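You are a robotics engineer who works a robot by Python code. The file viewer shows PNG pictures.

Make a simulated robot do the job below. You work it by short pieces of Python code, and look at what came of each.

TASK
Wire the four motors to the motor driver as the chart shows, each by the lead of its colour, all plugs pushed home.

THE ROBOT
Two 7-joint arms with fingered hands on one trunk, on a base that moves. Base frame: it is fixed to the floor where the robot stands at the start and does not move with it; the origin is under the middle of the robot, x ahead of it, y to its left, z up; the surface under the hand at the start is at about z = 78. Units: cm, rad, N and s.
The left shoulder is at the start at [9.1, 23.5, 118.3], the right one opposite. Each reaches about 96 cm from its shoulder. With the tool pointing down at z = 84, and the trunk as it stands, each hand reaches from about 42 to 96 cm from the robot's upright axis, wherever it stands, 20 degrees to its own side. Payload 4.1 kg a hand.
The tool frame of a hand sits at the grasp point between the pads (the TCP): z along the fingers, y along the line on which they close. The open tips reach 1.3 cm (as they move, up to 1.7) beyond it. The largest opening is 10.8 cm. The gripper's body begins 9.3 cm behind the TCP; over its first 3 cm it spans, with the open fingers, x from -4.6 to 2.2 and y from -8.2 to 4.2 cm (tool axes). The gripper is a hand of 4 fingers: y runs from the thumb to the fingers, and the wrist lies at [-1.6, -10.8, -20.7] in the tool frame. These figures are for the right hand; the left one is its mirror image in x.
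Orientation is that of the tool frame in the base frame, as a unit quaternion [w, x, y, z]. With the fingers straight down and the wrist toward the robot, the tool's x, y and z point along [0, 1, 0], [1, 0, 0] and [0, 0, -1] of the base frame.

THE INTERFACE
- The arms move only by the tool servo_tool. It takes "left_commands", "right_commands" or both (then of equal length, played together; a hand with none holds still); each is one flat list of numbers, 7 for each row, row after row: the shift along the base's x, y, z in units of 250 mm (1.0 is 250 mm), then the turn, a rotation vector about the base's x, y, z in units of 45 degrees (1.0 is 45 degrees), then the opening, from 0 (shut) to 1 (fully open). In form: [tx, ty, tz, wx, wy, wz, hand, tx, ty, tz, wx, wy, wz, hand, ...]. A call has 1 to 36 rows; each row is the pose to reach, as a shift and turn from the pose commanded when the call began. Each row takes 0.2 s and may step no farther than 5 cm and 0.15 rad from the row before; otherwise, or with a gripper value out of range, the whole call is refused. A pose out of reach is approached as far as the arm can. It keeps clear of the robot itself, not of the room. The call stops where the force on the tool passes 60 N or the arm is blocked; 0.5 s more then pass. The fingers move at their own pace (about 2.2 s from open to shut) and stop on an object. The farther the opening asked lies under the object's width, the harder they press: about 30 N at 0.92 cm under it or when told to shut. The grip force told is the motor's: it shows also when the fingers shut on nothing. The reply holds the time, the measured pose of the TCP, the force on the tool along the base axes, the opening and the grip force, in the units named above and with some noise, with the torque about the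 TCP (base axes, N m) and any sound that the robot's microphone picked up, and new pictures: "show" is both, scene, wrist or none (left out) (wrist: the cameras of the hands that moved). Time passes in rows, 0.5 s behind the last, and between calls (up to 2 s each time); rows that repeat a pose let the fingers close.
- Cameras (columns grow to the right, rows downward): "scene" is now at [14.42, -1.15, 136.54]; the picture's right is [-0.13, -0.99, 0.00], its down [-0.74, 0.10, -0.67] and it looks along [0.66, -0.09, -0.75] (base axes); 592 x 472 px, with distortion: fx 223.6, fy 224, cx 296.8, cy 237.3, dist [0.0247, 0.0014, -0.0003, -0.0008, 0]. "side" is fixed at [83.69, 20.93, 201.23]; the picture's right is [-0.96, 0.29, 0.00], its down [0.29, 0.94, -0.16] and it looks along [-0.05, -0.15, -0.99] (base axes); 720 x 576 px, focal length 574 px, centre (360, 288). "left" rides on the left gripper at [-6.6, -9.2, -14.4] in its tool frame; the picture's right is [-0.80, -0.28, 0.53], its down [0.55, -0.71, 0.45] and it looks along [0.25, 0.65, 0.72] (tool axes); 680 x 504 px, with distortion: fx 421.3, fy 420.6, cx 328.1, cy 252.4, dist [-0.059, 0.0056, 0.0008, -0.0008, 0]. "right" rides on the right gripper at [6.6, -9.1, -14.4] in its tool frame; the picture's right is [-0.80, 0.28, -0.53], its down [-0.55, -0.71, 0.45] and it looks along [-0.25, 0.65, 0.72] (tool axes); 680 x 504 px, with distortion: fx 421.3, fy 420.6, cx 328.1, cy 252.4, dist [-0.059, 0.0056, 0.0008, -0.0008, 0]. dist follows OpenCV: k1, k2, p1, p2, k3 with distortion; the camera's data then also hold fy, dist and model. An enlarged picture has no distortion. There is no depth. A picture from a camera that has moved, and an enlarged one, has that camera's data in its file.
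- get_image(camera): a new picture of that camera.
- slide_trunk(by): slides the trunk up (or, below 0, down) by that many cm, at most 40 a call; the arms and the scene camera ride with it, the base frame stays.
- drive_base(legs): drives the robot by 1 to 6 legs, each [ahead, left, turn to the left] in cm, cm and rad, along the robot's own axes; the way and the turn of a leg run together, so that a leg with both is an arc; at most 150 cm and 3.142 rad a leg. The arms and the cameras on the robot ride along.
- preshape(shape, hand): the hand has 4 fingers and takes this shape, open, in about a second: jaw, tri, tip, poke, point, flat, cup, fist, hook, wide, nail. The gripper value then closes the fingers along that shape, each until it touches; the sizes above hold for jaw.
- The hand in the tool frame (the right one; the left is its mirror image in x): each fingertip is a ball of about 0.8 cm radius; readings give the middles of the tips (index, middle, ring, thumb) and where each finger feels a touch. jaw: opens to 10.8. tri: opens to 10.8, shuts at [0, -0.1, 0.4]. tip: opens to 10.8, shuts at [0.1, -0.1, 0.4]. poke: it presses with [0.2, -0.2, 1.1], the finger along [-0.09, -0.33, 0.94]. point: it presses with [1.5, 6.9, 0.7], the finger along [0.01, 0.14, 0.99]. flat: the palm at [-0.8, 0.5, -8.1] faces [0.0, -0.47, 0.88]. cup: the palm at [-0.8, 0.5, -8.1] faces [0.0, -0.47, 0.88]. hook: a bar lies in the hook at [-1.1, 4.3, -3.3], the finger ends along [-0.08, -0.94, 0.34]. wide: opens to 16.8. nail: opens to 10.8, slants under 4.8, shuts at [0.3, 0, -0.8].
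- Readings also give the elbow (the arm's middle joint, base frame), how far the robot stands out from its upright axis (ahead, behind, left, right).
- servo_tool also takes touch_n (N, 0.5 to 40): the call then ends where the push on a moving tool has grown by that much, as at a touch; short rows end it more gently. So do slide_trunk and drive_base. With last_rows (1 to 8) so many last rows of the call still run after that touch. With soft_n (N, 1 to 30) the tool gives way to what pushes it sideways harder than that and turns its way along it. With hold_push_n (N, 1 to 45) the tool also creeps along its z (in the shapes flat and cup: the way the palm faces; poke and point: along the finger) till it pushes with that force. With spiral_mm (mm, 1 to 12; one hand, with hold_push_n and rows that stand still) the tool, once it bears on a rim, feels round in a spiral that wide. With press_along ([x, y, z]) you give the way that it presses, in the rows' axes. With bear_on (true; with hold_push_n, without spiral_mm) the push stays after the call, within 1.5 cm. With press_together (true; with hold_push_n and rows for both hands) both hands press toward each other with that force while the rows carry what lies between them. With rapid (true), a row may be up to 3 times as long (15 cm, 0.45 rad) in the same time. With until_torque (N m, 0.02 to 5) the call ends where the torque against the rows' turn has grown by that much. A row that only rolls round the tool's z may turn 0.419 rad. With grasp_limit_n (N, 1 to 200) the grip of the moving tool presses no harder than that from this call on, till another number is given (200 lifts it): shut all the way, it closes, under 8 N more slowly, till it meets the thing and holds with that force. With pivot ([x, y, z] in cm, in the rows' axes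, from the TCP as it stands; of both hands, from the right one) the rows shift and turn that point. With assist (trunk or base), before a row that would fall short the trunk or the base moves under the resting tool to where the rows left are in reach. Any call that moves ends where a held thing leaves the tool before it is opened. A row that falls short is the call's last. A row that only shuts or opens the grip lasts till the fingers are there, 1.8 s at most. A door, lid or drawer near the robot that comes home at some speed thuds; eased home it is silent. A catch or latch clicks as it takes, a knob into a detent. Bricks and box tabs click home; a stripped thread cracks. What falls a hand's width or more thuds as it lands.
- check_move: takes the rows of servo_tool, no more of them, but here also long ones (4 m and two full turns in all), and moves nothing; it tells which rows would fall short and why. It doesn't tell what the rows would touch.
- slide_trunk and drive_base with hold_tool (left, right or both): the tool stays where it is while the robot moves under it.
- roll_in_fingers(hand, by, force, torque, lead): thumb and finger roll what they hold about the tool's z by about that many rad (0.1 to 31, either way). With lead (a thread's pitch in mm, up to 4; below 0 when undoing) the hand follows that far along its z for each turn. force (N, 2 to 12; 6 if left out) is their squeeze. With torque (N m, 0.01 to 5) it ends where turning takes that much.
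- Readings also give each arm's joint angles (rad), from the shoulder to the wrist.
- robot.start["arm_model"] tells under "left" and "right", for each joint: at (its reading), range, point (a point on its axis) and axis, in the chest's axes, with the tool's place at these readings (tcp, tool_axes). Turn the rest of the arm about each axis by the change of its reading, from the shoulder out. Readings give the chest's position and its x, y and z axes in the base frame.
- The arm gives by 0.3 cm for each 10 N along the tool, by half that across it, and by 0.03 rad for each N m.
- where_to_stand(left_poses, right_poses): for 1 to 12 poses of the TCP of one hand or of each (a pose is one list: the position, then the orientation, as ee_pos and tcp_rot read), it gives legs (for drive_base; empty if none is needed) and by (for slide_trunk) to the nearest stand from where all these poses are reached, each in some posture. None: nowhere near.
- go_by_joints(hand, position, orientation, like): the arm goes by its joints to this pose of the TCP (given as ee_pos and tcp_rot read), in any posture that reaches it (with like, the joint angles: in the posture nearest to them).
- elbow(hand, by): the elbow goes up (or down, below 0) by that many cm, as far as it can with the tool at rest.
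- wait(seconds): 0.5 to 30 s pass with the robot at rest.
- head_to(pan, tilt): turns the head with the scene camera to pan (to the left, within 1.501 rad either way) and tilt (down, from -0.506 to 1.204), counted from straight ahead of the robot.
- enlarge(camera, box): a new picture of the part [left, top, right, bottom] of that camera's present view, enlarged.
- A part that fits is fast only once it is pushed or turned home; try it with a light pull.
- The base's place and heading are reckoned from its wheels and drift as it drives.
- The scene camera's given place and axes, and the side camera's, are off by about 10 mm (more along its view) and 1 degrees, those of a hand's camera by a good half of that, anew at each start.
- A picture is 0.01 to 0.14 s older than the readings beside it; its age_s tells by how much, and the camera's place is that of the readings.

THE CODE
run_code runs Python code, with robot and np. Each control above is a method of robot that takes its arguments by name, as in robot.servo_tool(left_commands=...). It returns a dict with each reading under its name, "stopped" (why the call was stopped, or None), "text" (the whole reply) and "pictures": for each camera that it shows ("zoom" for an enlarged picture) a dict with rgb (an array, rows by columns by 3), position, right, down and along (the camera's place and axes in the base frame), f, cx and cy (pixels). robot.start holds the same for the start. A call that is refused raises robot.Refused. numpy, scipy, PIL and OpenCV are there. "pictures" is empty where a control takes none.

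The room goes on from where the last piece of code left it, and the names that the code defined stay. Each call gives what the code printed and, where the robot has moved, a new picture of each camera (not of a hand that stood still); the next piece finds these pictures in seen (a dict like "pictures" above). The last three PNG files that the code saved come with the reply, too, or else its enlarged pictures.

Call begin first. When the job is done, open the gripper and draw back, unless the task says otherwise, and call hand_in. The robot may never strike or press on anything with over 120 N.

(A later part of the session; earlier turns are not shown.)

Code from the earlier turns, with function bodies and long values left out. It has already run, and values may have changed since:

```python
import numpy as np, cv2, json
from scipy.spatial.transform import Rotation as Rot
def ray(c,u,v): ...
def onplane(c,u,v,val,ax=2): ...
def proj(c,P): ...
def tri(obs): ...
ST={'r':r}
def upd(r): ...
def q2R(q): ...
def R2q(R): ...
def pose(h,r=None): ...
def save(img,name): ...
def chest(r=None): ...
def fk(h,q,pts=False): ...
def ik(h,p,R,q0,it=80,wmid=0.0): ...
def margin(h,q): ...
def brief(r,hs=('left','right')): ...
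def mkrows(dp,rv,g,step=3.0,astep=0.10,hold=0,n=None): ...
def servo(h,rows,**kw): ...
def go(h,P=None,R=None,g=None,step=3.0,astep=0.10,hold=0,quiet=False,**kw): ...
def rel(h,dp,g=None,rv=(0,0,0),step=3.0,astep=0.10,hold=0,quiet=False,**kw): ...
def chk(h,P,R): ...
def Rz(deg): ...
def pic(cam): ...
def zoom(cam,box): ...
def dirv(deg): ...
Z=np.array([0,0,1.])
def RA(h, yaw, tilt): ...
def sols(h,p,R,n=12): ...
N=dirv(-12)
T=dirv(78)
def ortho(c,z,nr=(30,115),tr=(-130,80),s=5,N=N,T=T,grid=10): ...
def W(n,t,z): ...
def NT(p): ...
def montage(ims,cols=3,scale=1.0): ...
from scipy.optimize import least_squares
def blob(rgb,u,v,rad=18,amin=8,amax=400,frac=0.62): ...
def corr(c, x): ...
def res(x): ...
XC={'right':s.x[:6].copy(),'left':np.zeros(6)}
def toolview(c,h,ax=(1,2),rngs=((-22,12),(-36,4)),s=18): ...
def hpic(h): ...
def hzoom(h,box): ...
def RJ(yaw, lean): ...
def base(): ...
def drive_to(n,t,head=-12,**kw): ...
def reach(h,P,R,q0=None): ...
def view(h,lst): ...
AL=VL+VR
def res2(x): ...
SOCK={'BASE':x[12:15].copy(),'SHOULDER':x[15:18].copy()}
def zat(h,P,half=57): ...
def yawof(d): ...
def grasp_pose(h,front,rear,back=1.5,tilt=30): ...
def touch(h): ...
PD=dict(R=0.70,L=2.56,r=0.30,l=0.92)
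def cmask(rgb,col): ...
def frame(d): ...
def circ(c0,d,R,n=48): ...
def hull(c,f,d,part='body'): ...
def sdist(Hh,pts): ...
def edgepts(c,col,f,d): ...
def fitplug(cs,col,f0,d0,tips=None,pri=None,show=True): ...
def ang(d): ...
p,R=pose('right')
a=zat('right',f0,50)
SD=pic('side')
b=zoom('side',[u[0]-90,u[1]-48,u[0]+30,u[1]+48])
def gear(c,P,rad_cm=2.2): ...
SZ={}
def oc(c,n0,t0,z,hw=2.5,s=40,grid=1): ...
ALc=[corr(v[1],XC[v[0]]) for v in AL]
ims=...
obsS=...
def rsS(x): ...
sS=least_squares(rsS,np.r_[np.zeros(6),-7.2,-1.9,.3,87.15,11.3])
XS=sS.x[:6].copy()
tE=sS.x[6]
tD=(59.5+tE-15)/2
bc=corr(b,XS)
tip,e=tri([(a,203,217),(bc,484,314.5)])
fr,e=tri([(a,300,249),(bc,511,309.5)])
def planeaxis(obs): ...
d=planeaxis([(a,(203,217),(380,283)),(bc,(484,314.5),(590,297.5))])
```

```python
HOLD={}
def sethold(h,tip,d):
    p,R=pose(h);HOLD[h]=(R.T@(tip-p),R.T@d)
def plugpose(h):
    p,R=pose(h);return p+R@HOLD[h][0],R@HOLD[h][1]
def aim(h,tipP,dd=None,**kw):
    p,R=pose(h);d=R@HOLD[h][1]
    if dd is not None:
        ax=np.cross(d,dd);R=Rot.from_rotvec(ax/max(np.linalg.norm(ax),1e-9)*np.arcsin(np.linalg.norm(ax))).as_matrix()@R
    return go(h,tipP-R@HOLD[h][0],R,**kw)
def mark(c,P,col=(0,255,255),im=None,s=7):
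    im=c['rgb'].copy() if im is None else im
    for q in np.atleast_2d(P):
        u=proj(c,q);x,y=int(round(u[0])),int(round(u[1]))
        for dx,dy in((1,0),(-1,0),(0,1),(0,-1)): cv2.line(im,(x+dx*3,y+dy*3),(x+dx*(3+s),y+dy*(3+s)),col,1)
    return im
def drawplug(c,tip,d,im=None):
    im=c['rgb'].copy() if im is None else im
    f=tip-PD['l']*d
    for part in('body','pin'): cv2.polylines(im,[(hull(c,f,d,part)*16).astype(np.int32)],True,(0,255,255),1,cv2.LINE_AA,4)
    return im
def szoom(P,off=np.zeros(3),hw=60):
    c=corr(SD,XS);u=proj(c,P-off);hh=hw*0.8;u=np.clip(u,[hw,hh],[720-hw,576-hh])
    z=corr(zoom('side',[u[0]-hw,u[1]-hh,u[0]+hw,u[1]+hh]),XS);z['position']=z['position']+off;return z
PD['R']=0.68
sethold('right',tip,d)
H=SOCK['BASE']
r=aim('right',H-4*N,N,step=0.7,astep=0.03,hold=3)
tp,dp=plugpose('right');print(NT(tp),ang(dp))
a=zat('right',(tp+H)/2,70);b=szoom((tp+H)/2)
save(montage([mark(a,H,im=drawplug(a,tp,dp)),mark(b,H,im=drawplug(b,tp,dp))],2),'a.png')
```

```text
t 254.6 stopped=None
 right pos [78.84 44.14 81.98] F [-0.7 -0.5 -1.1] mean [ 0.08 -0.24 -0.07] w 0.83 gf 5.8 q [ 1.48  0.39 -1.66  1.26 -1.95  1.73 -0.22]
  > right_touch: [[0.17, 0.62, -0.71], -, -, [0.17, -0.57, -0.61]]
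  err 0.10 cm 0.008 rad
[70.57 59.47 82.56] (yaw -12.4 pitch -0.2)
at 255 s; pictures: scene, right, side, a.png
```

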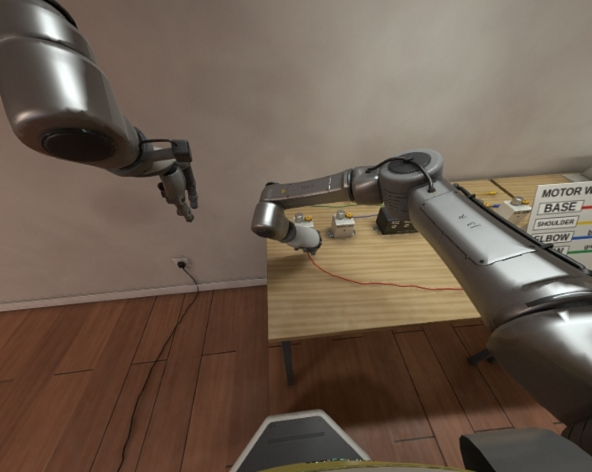

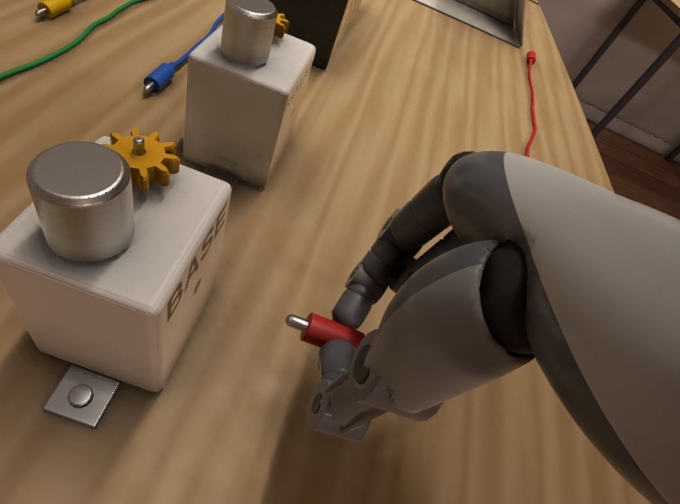

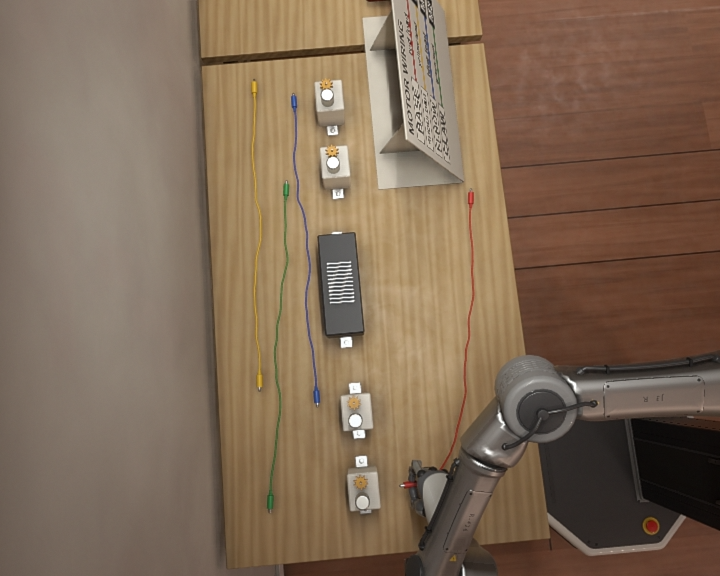

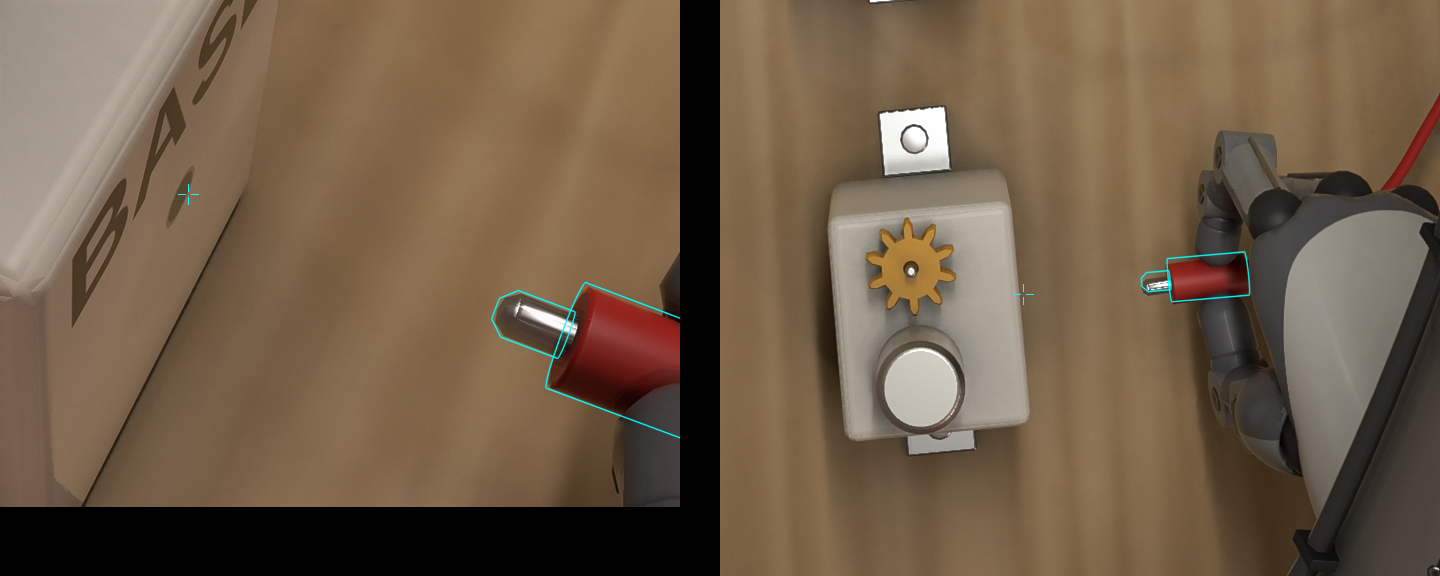

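```python
H2=H+0.08*N-0.03*T-0.15*Z
r=aim('right',H2-0.6*N,N,step=0.5,astep=0.03,hold=2,touch_n=4)
tp,dp=plugpose('right');print(NT(tp)-NT(H2),ang(dp))
a=zat('right',tp,50);b=szoom(tp)
if not r['stopped']:
    r=aim('right',H2+1.1*N,None,step=0.1,touch_n=3)
tp2,dp2=plugpose('right');print(NT(tp2)-NT(H2),ang(dp2))
a2=zat('right',tp,50);b2=szoom(tp)
save(montage([drawplug(a,tp,dp),drawplug(b,tp,dp),drawplug(a2,tp2,dp2),drawplug(b2,tp2,dp2)],2),'a.png')
```

```text
t 256.8 stopped=None
 right pos [82.09 43.35 81.88] F [-0.4 -0.6 -0.4] mean [ 0.13 -0.47  0.09] w 0.81 gf 5.8 q [ 1.48  0.37 -1.65  1.13 -1.97  1.68 -0.32]
  > right_touch: [[0.23, 0.58, -0.72], -, -, [0.14, -0.55, -0.58]]
  err 0.10 cm 0.007 rad
[-0.66 -0.07  0.  ] (yaw -11.8 pitch 0.3)
t 260.1 stopped=stopped in row 13 (right hand): the force on the tool changed by as much as was asked; the commanded pose now lies on the row's line, as far along as the tool got
 right pos [83.19 43.35 81.95] F [0.1 1.4 0.5] w 0.69 gf 10.9 q [ 1.48  0.35 -1.65  1.08 -1.97  1.67 -0.35]
  > right_touch: [[0.0, 0.72, -0.34], -, -, [-0.19, -0.56, -0.33]]
  > stopped in row 13 (right hand): the force on the tool changed by as much as was asked; the commanded pose now lies on the row's line, as far along as the tool got
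  err 0.71 cm 0.004 rad
[0.41 0.15 0.07] (yaw -12.0 pitch 0.3)
at 260 s; pictures: scene, right, side, a.png
```

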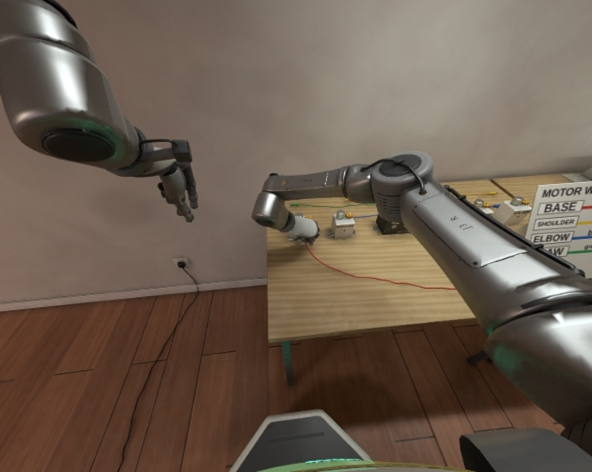

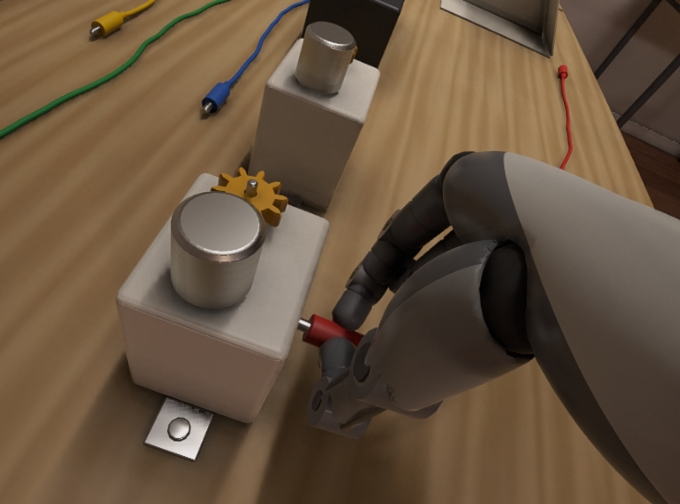

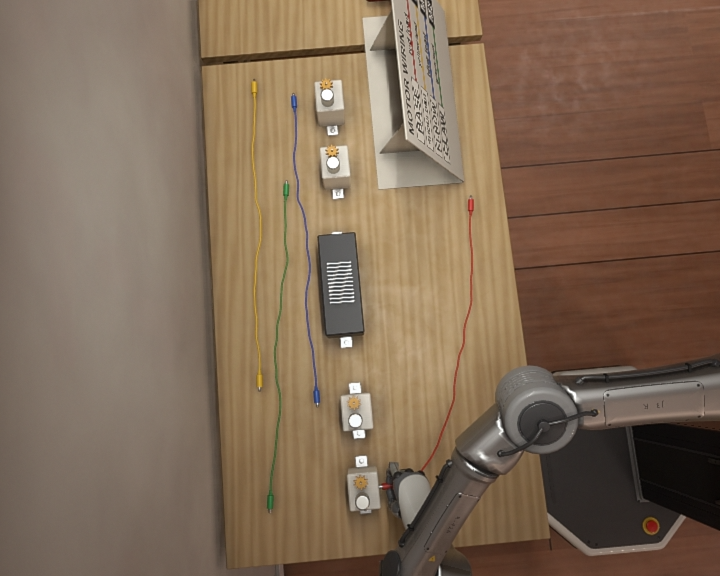

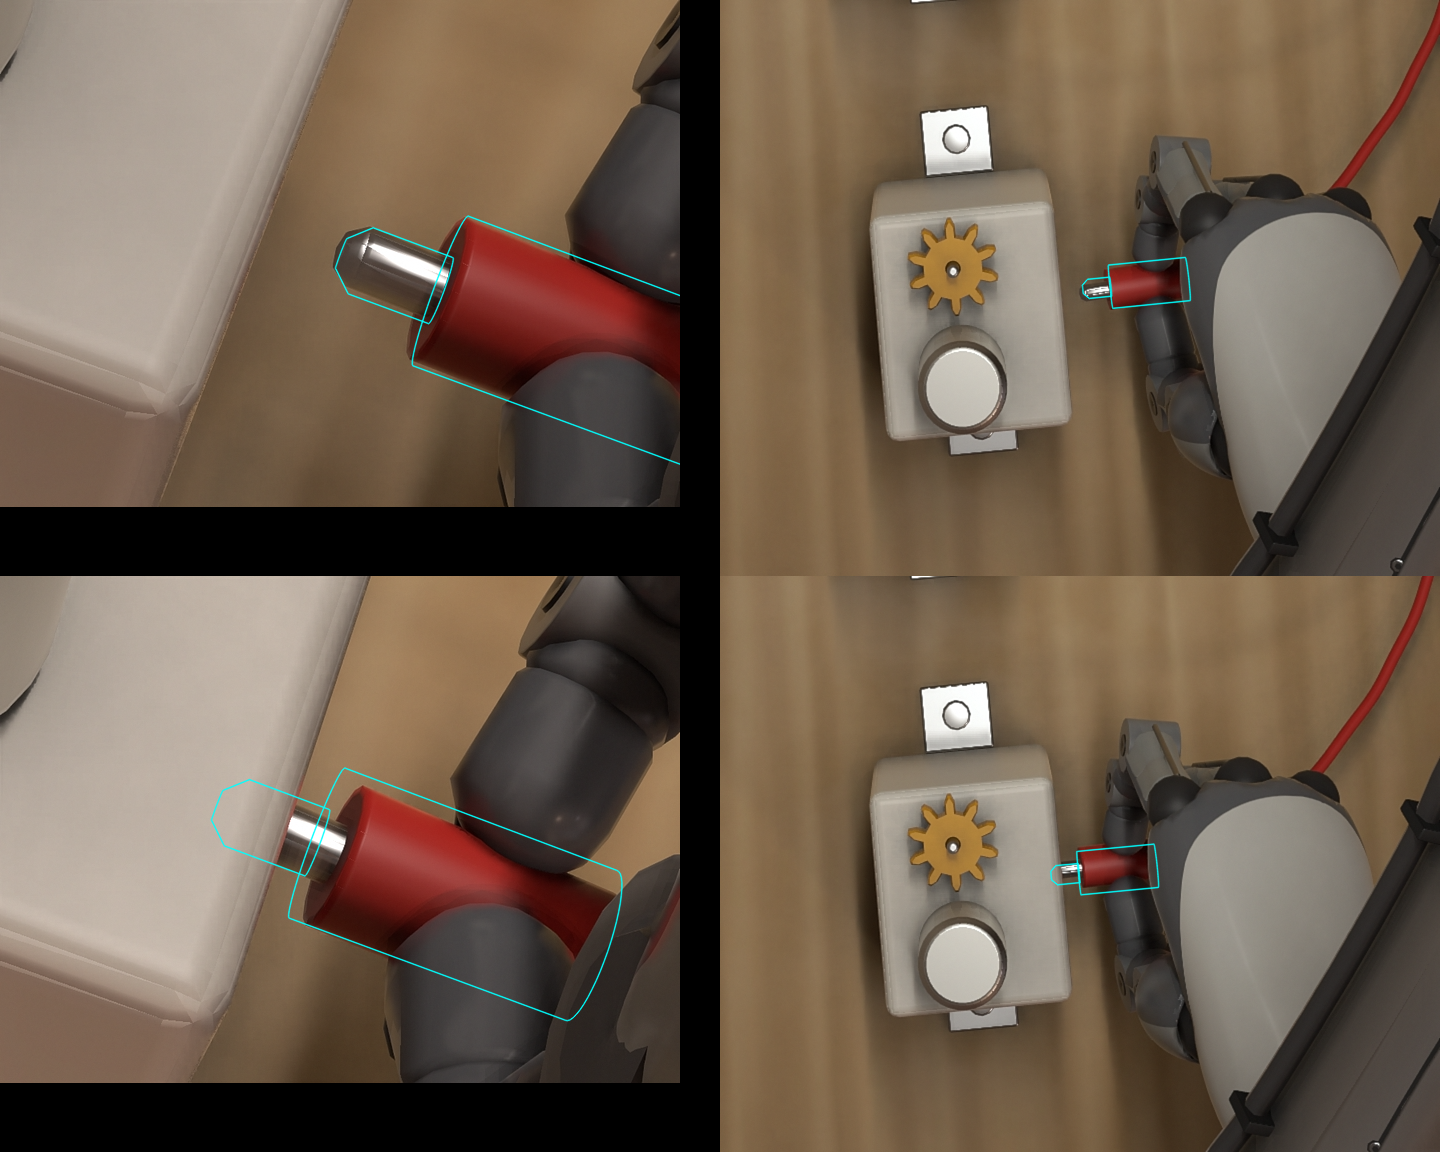

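```python
MOUNT={}
for h in('left','right'):
    c=hpic(h);p,R=pose(h);MOUNT[h]=(R.T@(c['position']-p),R.T@np.stack([c['right'],c['down'],c['along']],1))
HS=np.array([[0,2,-.5,1.4],[0,-2,-.5,1.4],[0,-4.5,-2,1.5],[0,4,-3,1.5],[-2,2.5,-4.5,2.3],[-1.3,0,-7.5,4.3],[-1.5,-4,-11,4],[-1.6,-7.5,-14.5,4.2],[-1.6,-10.8,-20.7,5.5],[-1.6,-12.5,-23.5,5],[6.6,-9.1,-14.4,2.8]])
def spheres(h,p,R,q):
    S=HS.copy()
    if h=='left': S[:,0]*=-1
    S[:,:3]=p+S[:,:3]@R.T
    c,C=chest();P=c+fk(h,q,True)[2]@C.T
    out=[S]
    for a_,b_,r_ in((P[3],P[5],5.5),(P[1],P[3],6.5)):
        out.append(np.array([np.r_[a_+(b_-a_)*f,r_] for f in np.linspace(0,1,6)]))
    return np.vstack(out)
BOX={'table':([41,-160,70],[108,72.5,78.05]),'row':([74,-28,78],[83,65,89]),'wall':([109,-300,0],[200,300,300])}
CHART={'n0':50.6,'t0':-45.5,'t1':-3}
def clearance(S,skip=()):
    P=np.stack([S[:,:3]@N,S[:,:3]@T,S[:,2]],1);o={}
    B=dict(BOX)
    for k in range(9): B['chart%d'%k]=([CHART['n0']+k*1.67,CHART['t0'],78],[CHART['n0']+(19.3 if k<3 else 17 if k<6 else 15.2),CHART['t1'],78+(k+1)*3.0])
    for k,(lo,hi) in B.items():
        if k in skip: continue
        d=np.linalg.norm(np.maximum(np.maximum(np.array(lo)-P,P-np.array(hi)),0),axis=1)-S[:,3];k=k.rstrip('012345678');o[k]=min(o.get(k,99),d.min())
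    return o
def cursph(h): return spheres(h,*pose(h),np.array(ST['r'][h+'_joint angles']))
def pairdist(A,B): return (np.linalg.norm(A[:,None,:3]-B[None,:,:3],axis=2)-A[:,None,3]-B[None,:,3]).min()
OTHER={'left':'right','right':'left'}
def observer(h,P,C,n=60,seed=0):
    rg=np.random.default_rng(seed);best=[];c,Cm=chest();OS=cursph(OTHER[h]);q0=np.array(ST['r'][h+'_joint angles']);R0_=pose(h)[1]
    d=(P-C)/np.linalg.norm(P-C)
    for i in range(n):
        u=rg.uniform(400,600) if h=='left' else rg.uniform(80,270);v=rg.uniform(70,400)
        k=np.array([(u-328)/421,(v-252)/421,1]);k=MOUNT[h][1]@(k/np.linalg.norm(k))
        ax=np.cross(R0_@k,d);Ra=Rot.from_rotvec(ax/np.linalg.norm(ax)*np.arccos(np.clip((R0_@k)@d,-1,1))).as_matrix()@R0_
        R=Rot.from_rotvec(d*rg.uniform(-1,1)).as_matrix()@Ra;p=C-R@MOUNT[h][0]
        q,e=ik(h,Cm.T@(p-c),Cm.T@R,q0,it=30)
        if e>3e-3: continue
        S=spheres(h,p,R,q);cl=min(min(clearance(S).values()),pairdist(S,OS)-2)
        best.append((min(cl,6)/6+min(margin(h,q).min(),0.4)/0.4-0.1*np.abs(q-q0).max(),cl,margin(h,q).min(),p,R,q))
    best.sort(key=lambda b:-b[0]);b=best[0];print('clear %.1f margin %.2f'%(b[1],b[2]),NT(b[3]),b[5]);return b[3],b[4]
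def pathcheck(h,P,R,n=8,skip=()):
    p0,R0_=pose(h);rv=Rot.from_matrix(R@R0_.T).as_rotvec();q=np.array(ST['r'][h+'_joint angles']);c,Cm=chest();OS=cursph(OTHER[h]);o={}
    for f in np.linspace(0,1,n+1)[1:]:
        p=p0+(P-p0)*f;Rr=Rot.from_rotvec(rv*f).as_matrix()@R0_;q,e=ik(h,Cm.T@(p-c),Cm.T@Rr,q,it=30);S=spheres(h,p,Rr,q)
        cl=clearance(S,skip);cl['arm']=pairdist(S,OS);cl['margin']=margin(h,q).min();cl['-err']=-e
        for k,v in cl.items(): o[k]=round(float(min(o.get(k,99),v)),2)
    return o
Po,Ro=observer('left',H,W(68,92,90))
print(pathcheck('left',Po,Ro));print(pathcheck('left',W(62,95,105),Ro))
```

```text
clear 6.4 margin 0.38 [71.2  80.   77.34] [ 0.57  0.73 -0.95  1.18 -0.84  0.47 -2.62]
{'table': 6.44, 'row': 14.43, 'wall': 33.18, 'chart': 81.92, 'arm': 5.92, 'margin': 0.35, '-err': -0.0}
{'table': 33.28, 'row': 33.44, 'wall': 42.38, 'chart': 86.27, 'arm': 10.91, 'margin': 0.32, '-err': -0.0}
at 260 s; pictures: none, as the robot has not moved
```

```python
r=go('left',W(62,95,103),Ro,quiet=True,step=2)
r=go('left',Po+3*T+2*Z,Ro,step=2,hold=3,touch_n=8)
tp,dp=plugpose('right')
a=zat('left',H-1*N,42);save(mark(a,H2,im=drawplug(a,tp,dp)),'a.png');save(a['rgb'],'b.png')
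brief(ST['r'],('right',))
```

```text
t 277.0 stopped=None
 left pos [86.88 66.32 79.51] F [-0.3 -0.1 -0.7] mean [ 0.01 -0.35 -0.22] w 1.88 gf 0.1 q [ 0.62  0.87 -1.09  1.29 -0.59  0.4  -2.73]
  > right_touch: [[0.01, 0.71, -0.27], -, -, [-0.25, -0.51, -0.17]]
  err 0.19 cm 0.006 rad
t 277.0 stopped=None
 right pos [83.15 43.35 81.95] F [-0.3  0.1  1.2] mean [-0.92 -0.24  0.02] w 0.58 gf 5.8 q [ 1.48  0.36 -1.65  1.08 -1.97  1.67 -0.35]
  > right_touch: [[0.01, 0.71, -0.27], -, -, [-0.25, -0.51, -0.17]]
at 277 s; pictures: scene, left, side, a.png, b.png
```

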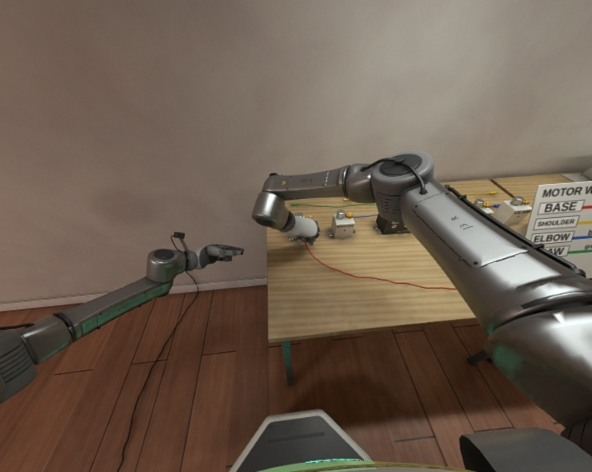

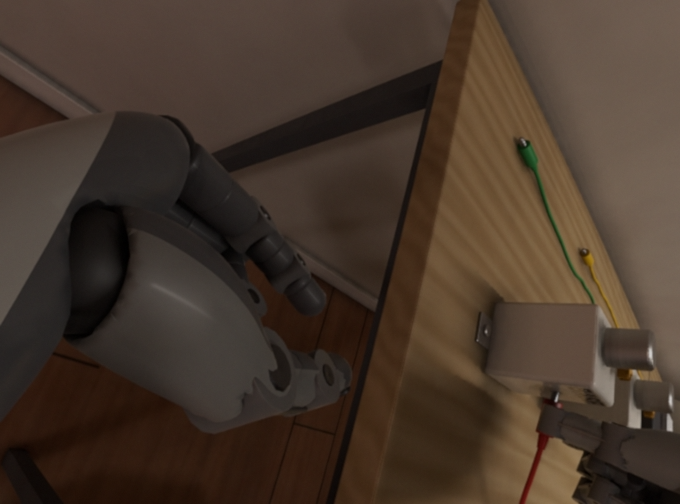

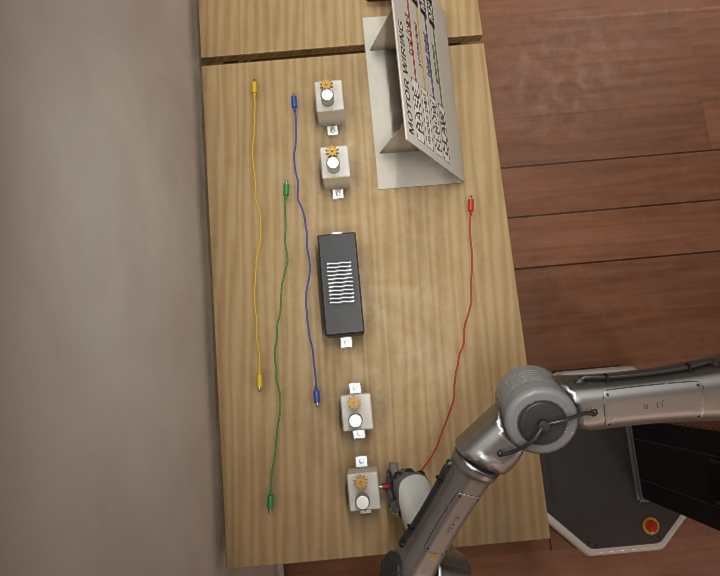

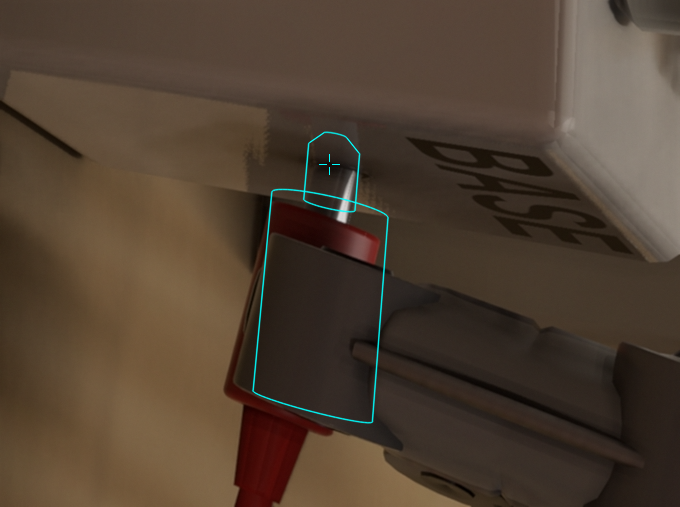

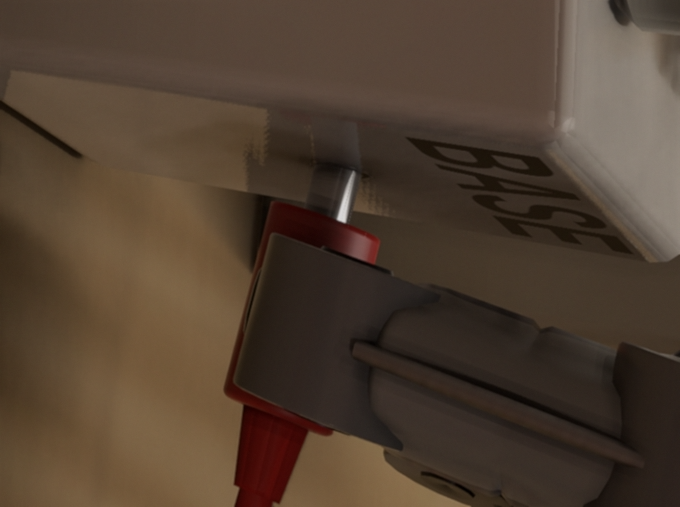

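```python
r=rel('right',0.3*Z,step=0.1,hold=3) if False else None
tp,dp=plugpose('right')
print('image directions: up',proj(a,H+Z)-proj(a,H),' n',proj(a,H+N)-proj(a,H))
```

```text
image directions: up [84.31 13.81]  n [  5.72 -74.77]
at 277 s; pictures: none, as the robot has not moved
```

```python
r=rel('right',0.25*Z,step=0.08,hold=3)
a=zat('left',H-1*N,42);b=zat('right',H-1*N,50);save(montage([a['rgb'],b['rgb']],2),'a.png')
```

```text
t 278.9 stopped=None
 right pos [83.08 43.34 82.08] F [-1.8 -0.5  0.2] mean [-0.68 -0.25 -0.1 ] w 0.62 gf 5.6 q [ 1.48  0.36 -1.65  1.09 -1.96  1.67 -0.35]
  > right_touch: [[0.05, 0.7, -0.26], -, -, [-0.14, -0.47, -0.2]]
at 279 s; pictures: scene, side, a.png
```

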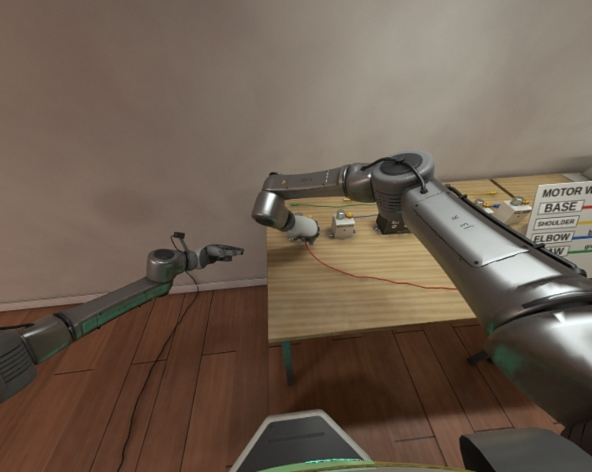

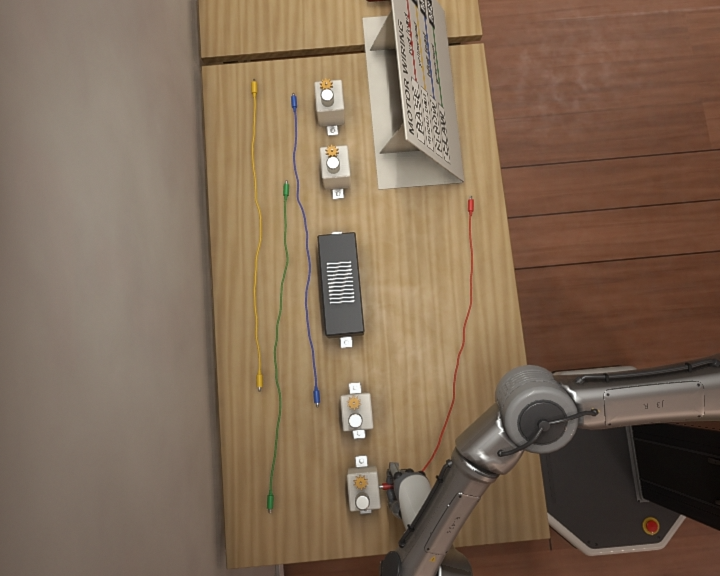

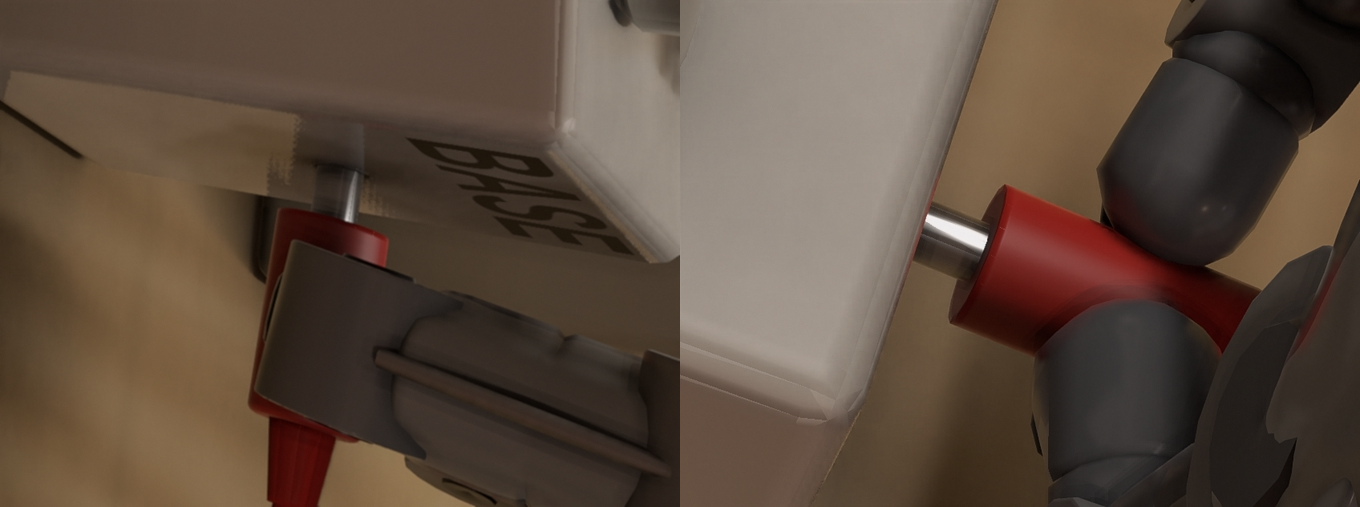

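```python
def mf(h): return NT(np.array(ST['r'].get(h+'_mean force',ST['r'][h+'_ft_force'])))
ims=[]
for i in range(4):
    r=rel('right',0.1*N+0.02*Z,hold=4,quiet=True)
    print(NT(pose('right')[0]),'F',mf('right'),'w',r['right_gripper_width'],'gf',r['right_grip_force'],touch('right')[-1],[l for l in r['text'].split('\n') if 'sound' in l or 'click' in l])
    ims.append(zat('left',H-1*N,42)['rgb'])
    if r['stopped'] or mf('right')[0]<-6: break
save(montage(ims,2),'a.png')
```

```text
[72.48 59.59 82.25] F [-2.   -0.52 -0.09] w 0.66 gf 5.8 right_touch: [[0.0, 0.65, -0.28], -, -, [-0.23, -0.56, -0.14]] []
[72.46 59.69 82.22] F [-2.37 -0.44  0.28] w 0.54 gf 9.5 right_touch: [[-0.13, 0.75, -0.18], -, -, [-0.23, -0.59, -0.18]] []
[72.6  59.57 82.25] F [-3.09 -0.45  0.17] w 0.63 gf 11.8 right_touch: [[-0.08, 0.66, -0.13], -, -, [-0.17, -0.41, -0.18]] []
[72.63 59.53 82.2 ] F [-4.64 -0.93 -0.13] w 0.54 gf 11.9 right_touch: [[-0.04, 0.73, -0.2], -, -, [-0.2, -0.47, -0.22]] []
at 285 s; pictures: scene, right, side, a.png
```

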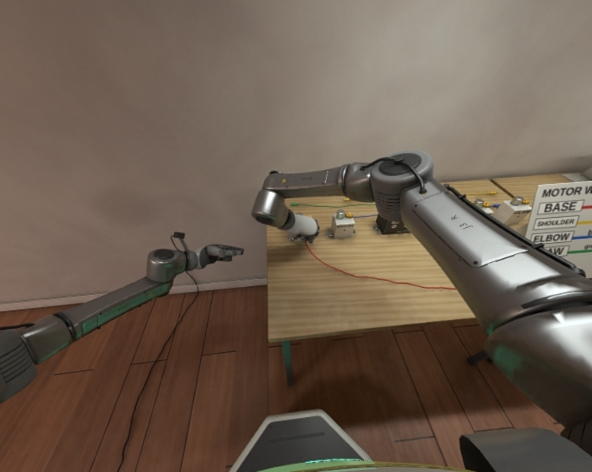

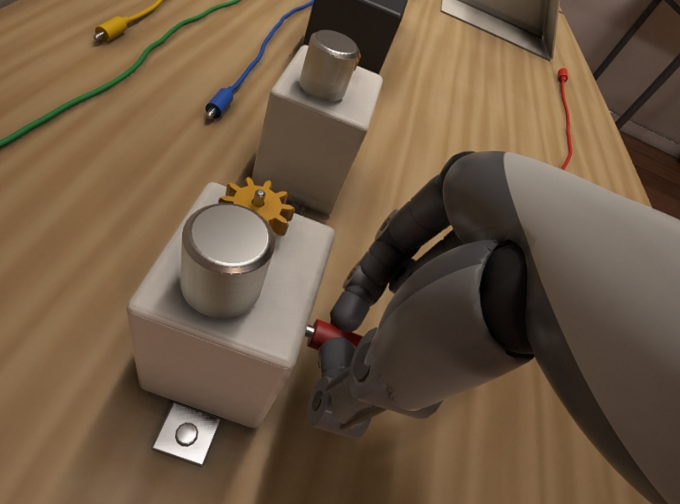

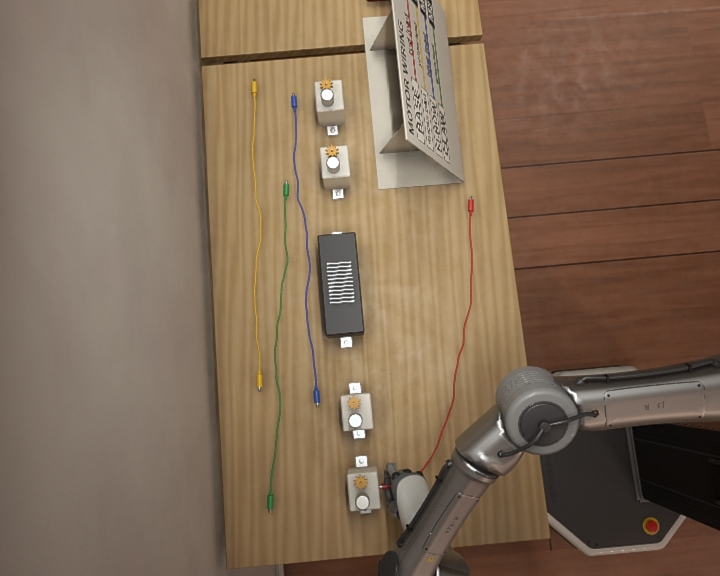

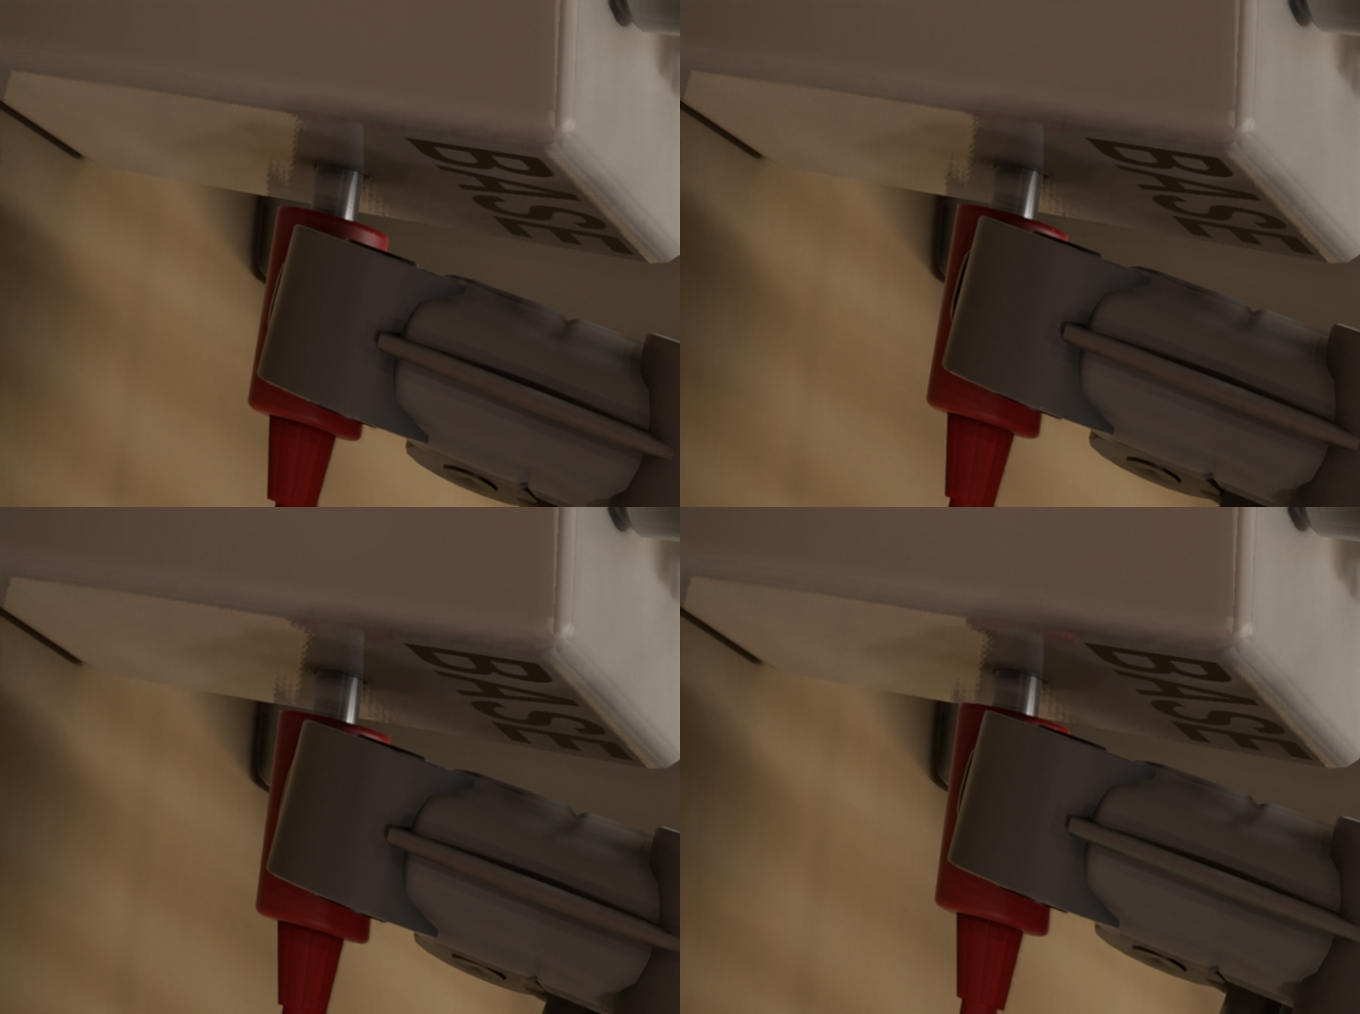

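```python
def snd(r): return [l for l in r['text'].split('\n') if 'sound' in l.lower() or 'click' in l or 'hear' in l]
ims=[]
for i in range(4):
    r=rel('right',0.12*N,hold=4,quiet=True,grasp_limit_n=25)
    print(NT(pose('right')[0]),'F',mf('right'),'w',r['right_gripper_width'],'gf',r['right_grip_force'],touch('right')[-1],snd(r))
    ims.append(zat('left',H-1*N,42)['rgb'])
    if r['stopped'] or mf('right')[0]<-14 or snd(r): break
save(montage(ims,2),'a.png')
```

```text
[72.82 59.76 82.37] F [-4.44 -0.86  0.53] w 0.33 gf 24.9 right_touch: [[-0.06, 0.69, -0.16], -, -, [-0.3, -0.52, -0.07]] []
[72.83 59.75 82.33] F [-6.6  -0.31  0.81] w 0.38 gf 25.3 right_touch: [[-0.13, 0.69, -0.24], -, -, [-0.3, -0.53, -0.14]] []
[72.88 59.76 82.42] F [-8.47 -0.07  0.26] w 0.39 gf 25.4 right_touch: [[-0.15, 0.67, -0.24], -, -, [-0.34, -0.49, -0.1]] []
[72.96 59.66 82.31] F [-11.14  -0.15   0.46] w 0.39 gf 24.9 right_touch: [[-0.09, 0.74, -0.16], -, -, [-0.36, -0.56, 0.02]] []
at 291 s; pictures: scene, side, a.png
```

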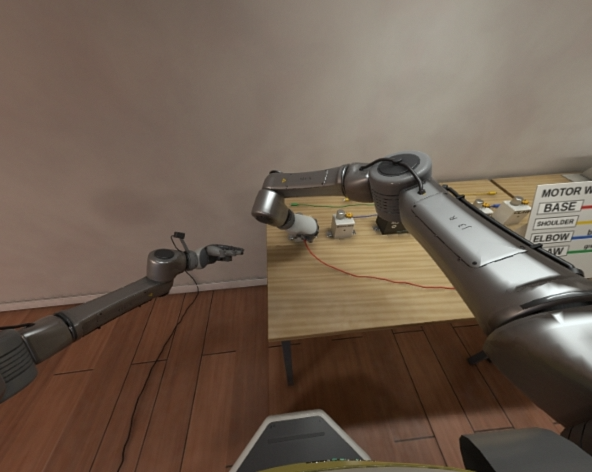

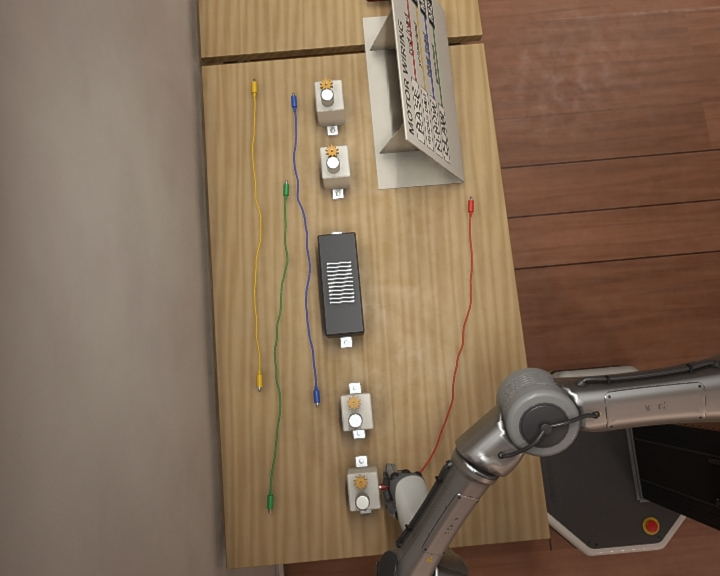

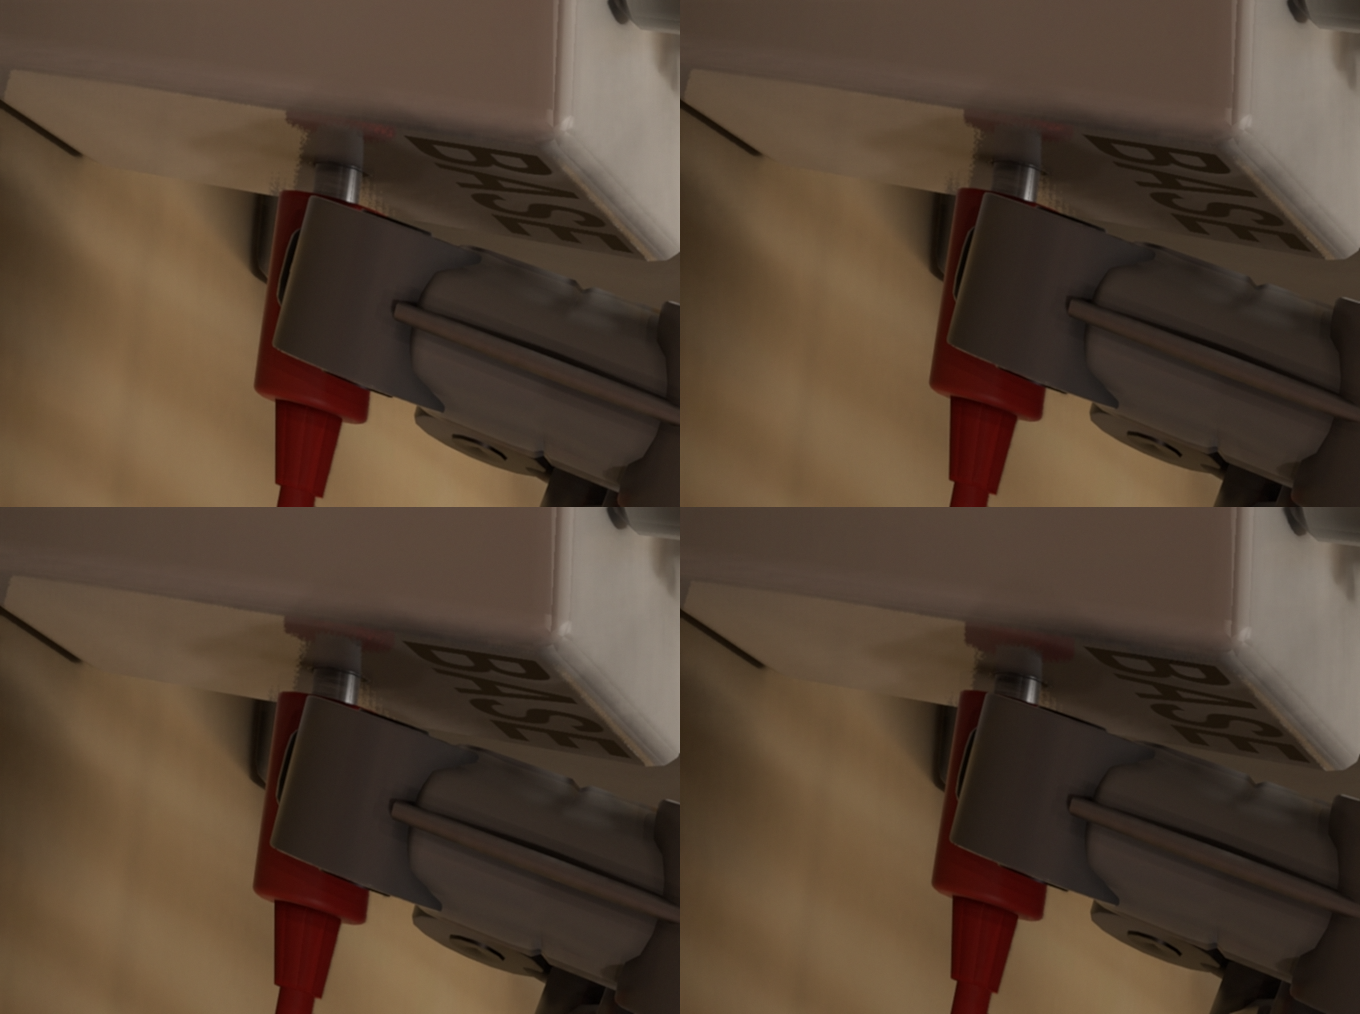

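```python
a=zat('right',H-1*N,45);b=szoom(H-1*N)
bb=cv2.resize(b['rgb'][200:390,280:520],None,fx=3,fy=3,interpolation=cv2.INTER_CUBIC)
tp,dp=H+0.55*N,N
b2=cv2.resize(drawplug(b,tp,dp)[200:390,280:520],None,fx=3,fy=3,interpolation=cv2.INTER_CUBIC)
save(montage([a['rgb'],bb,drawplug(a,tp,dp),b2],2),'a.png');print(ST['r']['right_ft_torque'])
```

```text
[-0.01, -0.04, -0.03]
at 291 s; pictures: a.png
```

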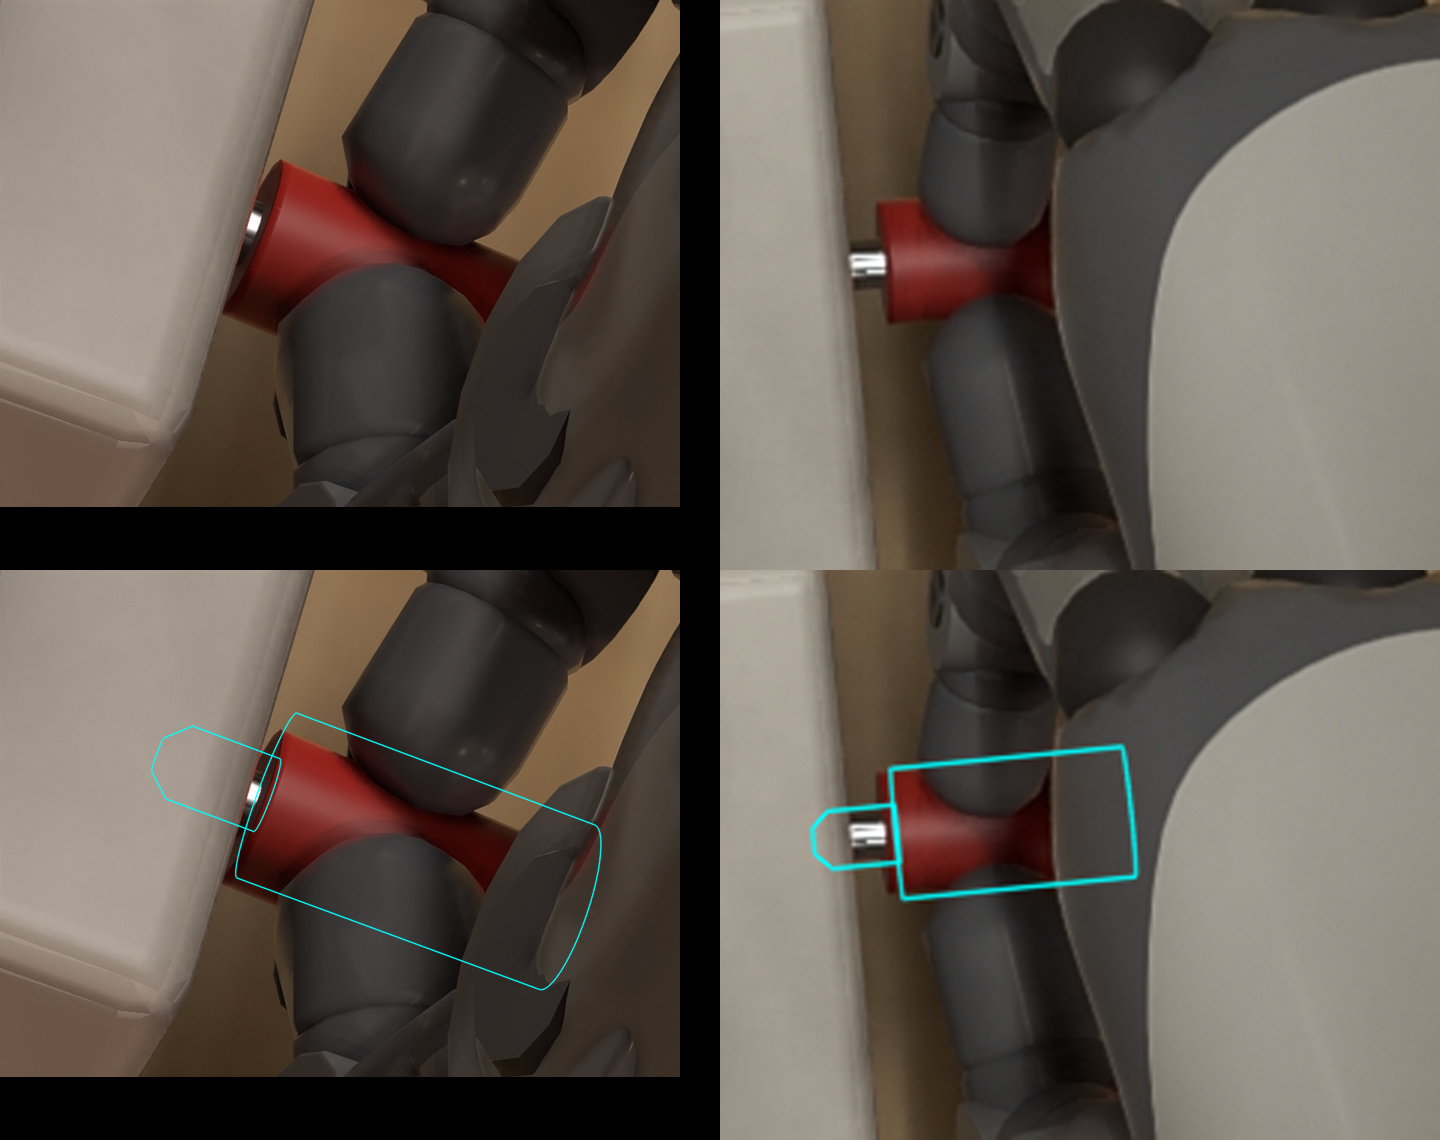

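```python
ims=[]
for i in range(5):
    r=rel('right',0.12*N-(0.06*T if i==0 else 0),hold=4,quiet=True)
    print(NT(pose('right')[0]),'F',mf('right'),'w',r['right_gripper_width'],'gf',r['right_grip_force'],touch('right')[-1],snd(r))
    ims.append(zat('left',H-1*N,42)['rgb'])
    if r['stopped'] or mf('right')[0]<-20 or snd(r): break
save(montage(ims[-4:],2),'a.png')
```

```text
[73.14 59.66 82.34] F [-9.1   0.13  1.82] w 0.39 gf 25.2 right_touch: [[-0.06, 0.72, -0.21], -, -, [-0.29, -0.47, -0.13]] []
[73.19 59.7  82.31] F [-8.66 -0.03  1.76] w 0.38 gf 25.0 right_touch: [[-0.08, 0.69, -0.2], -, -, [-0.26, -0.52, -0.12]] ['heard: snap']
at 294 s; pictures: scene, side, a.png
```

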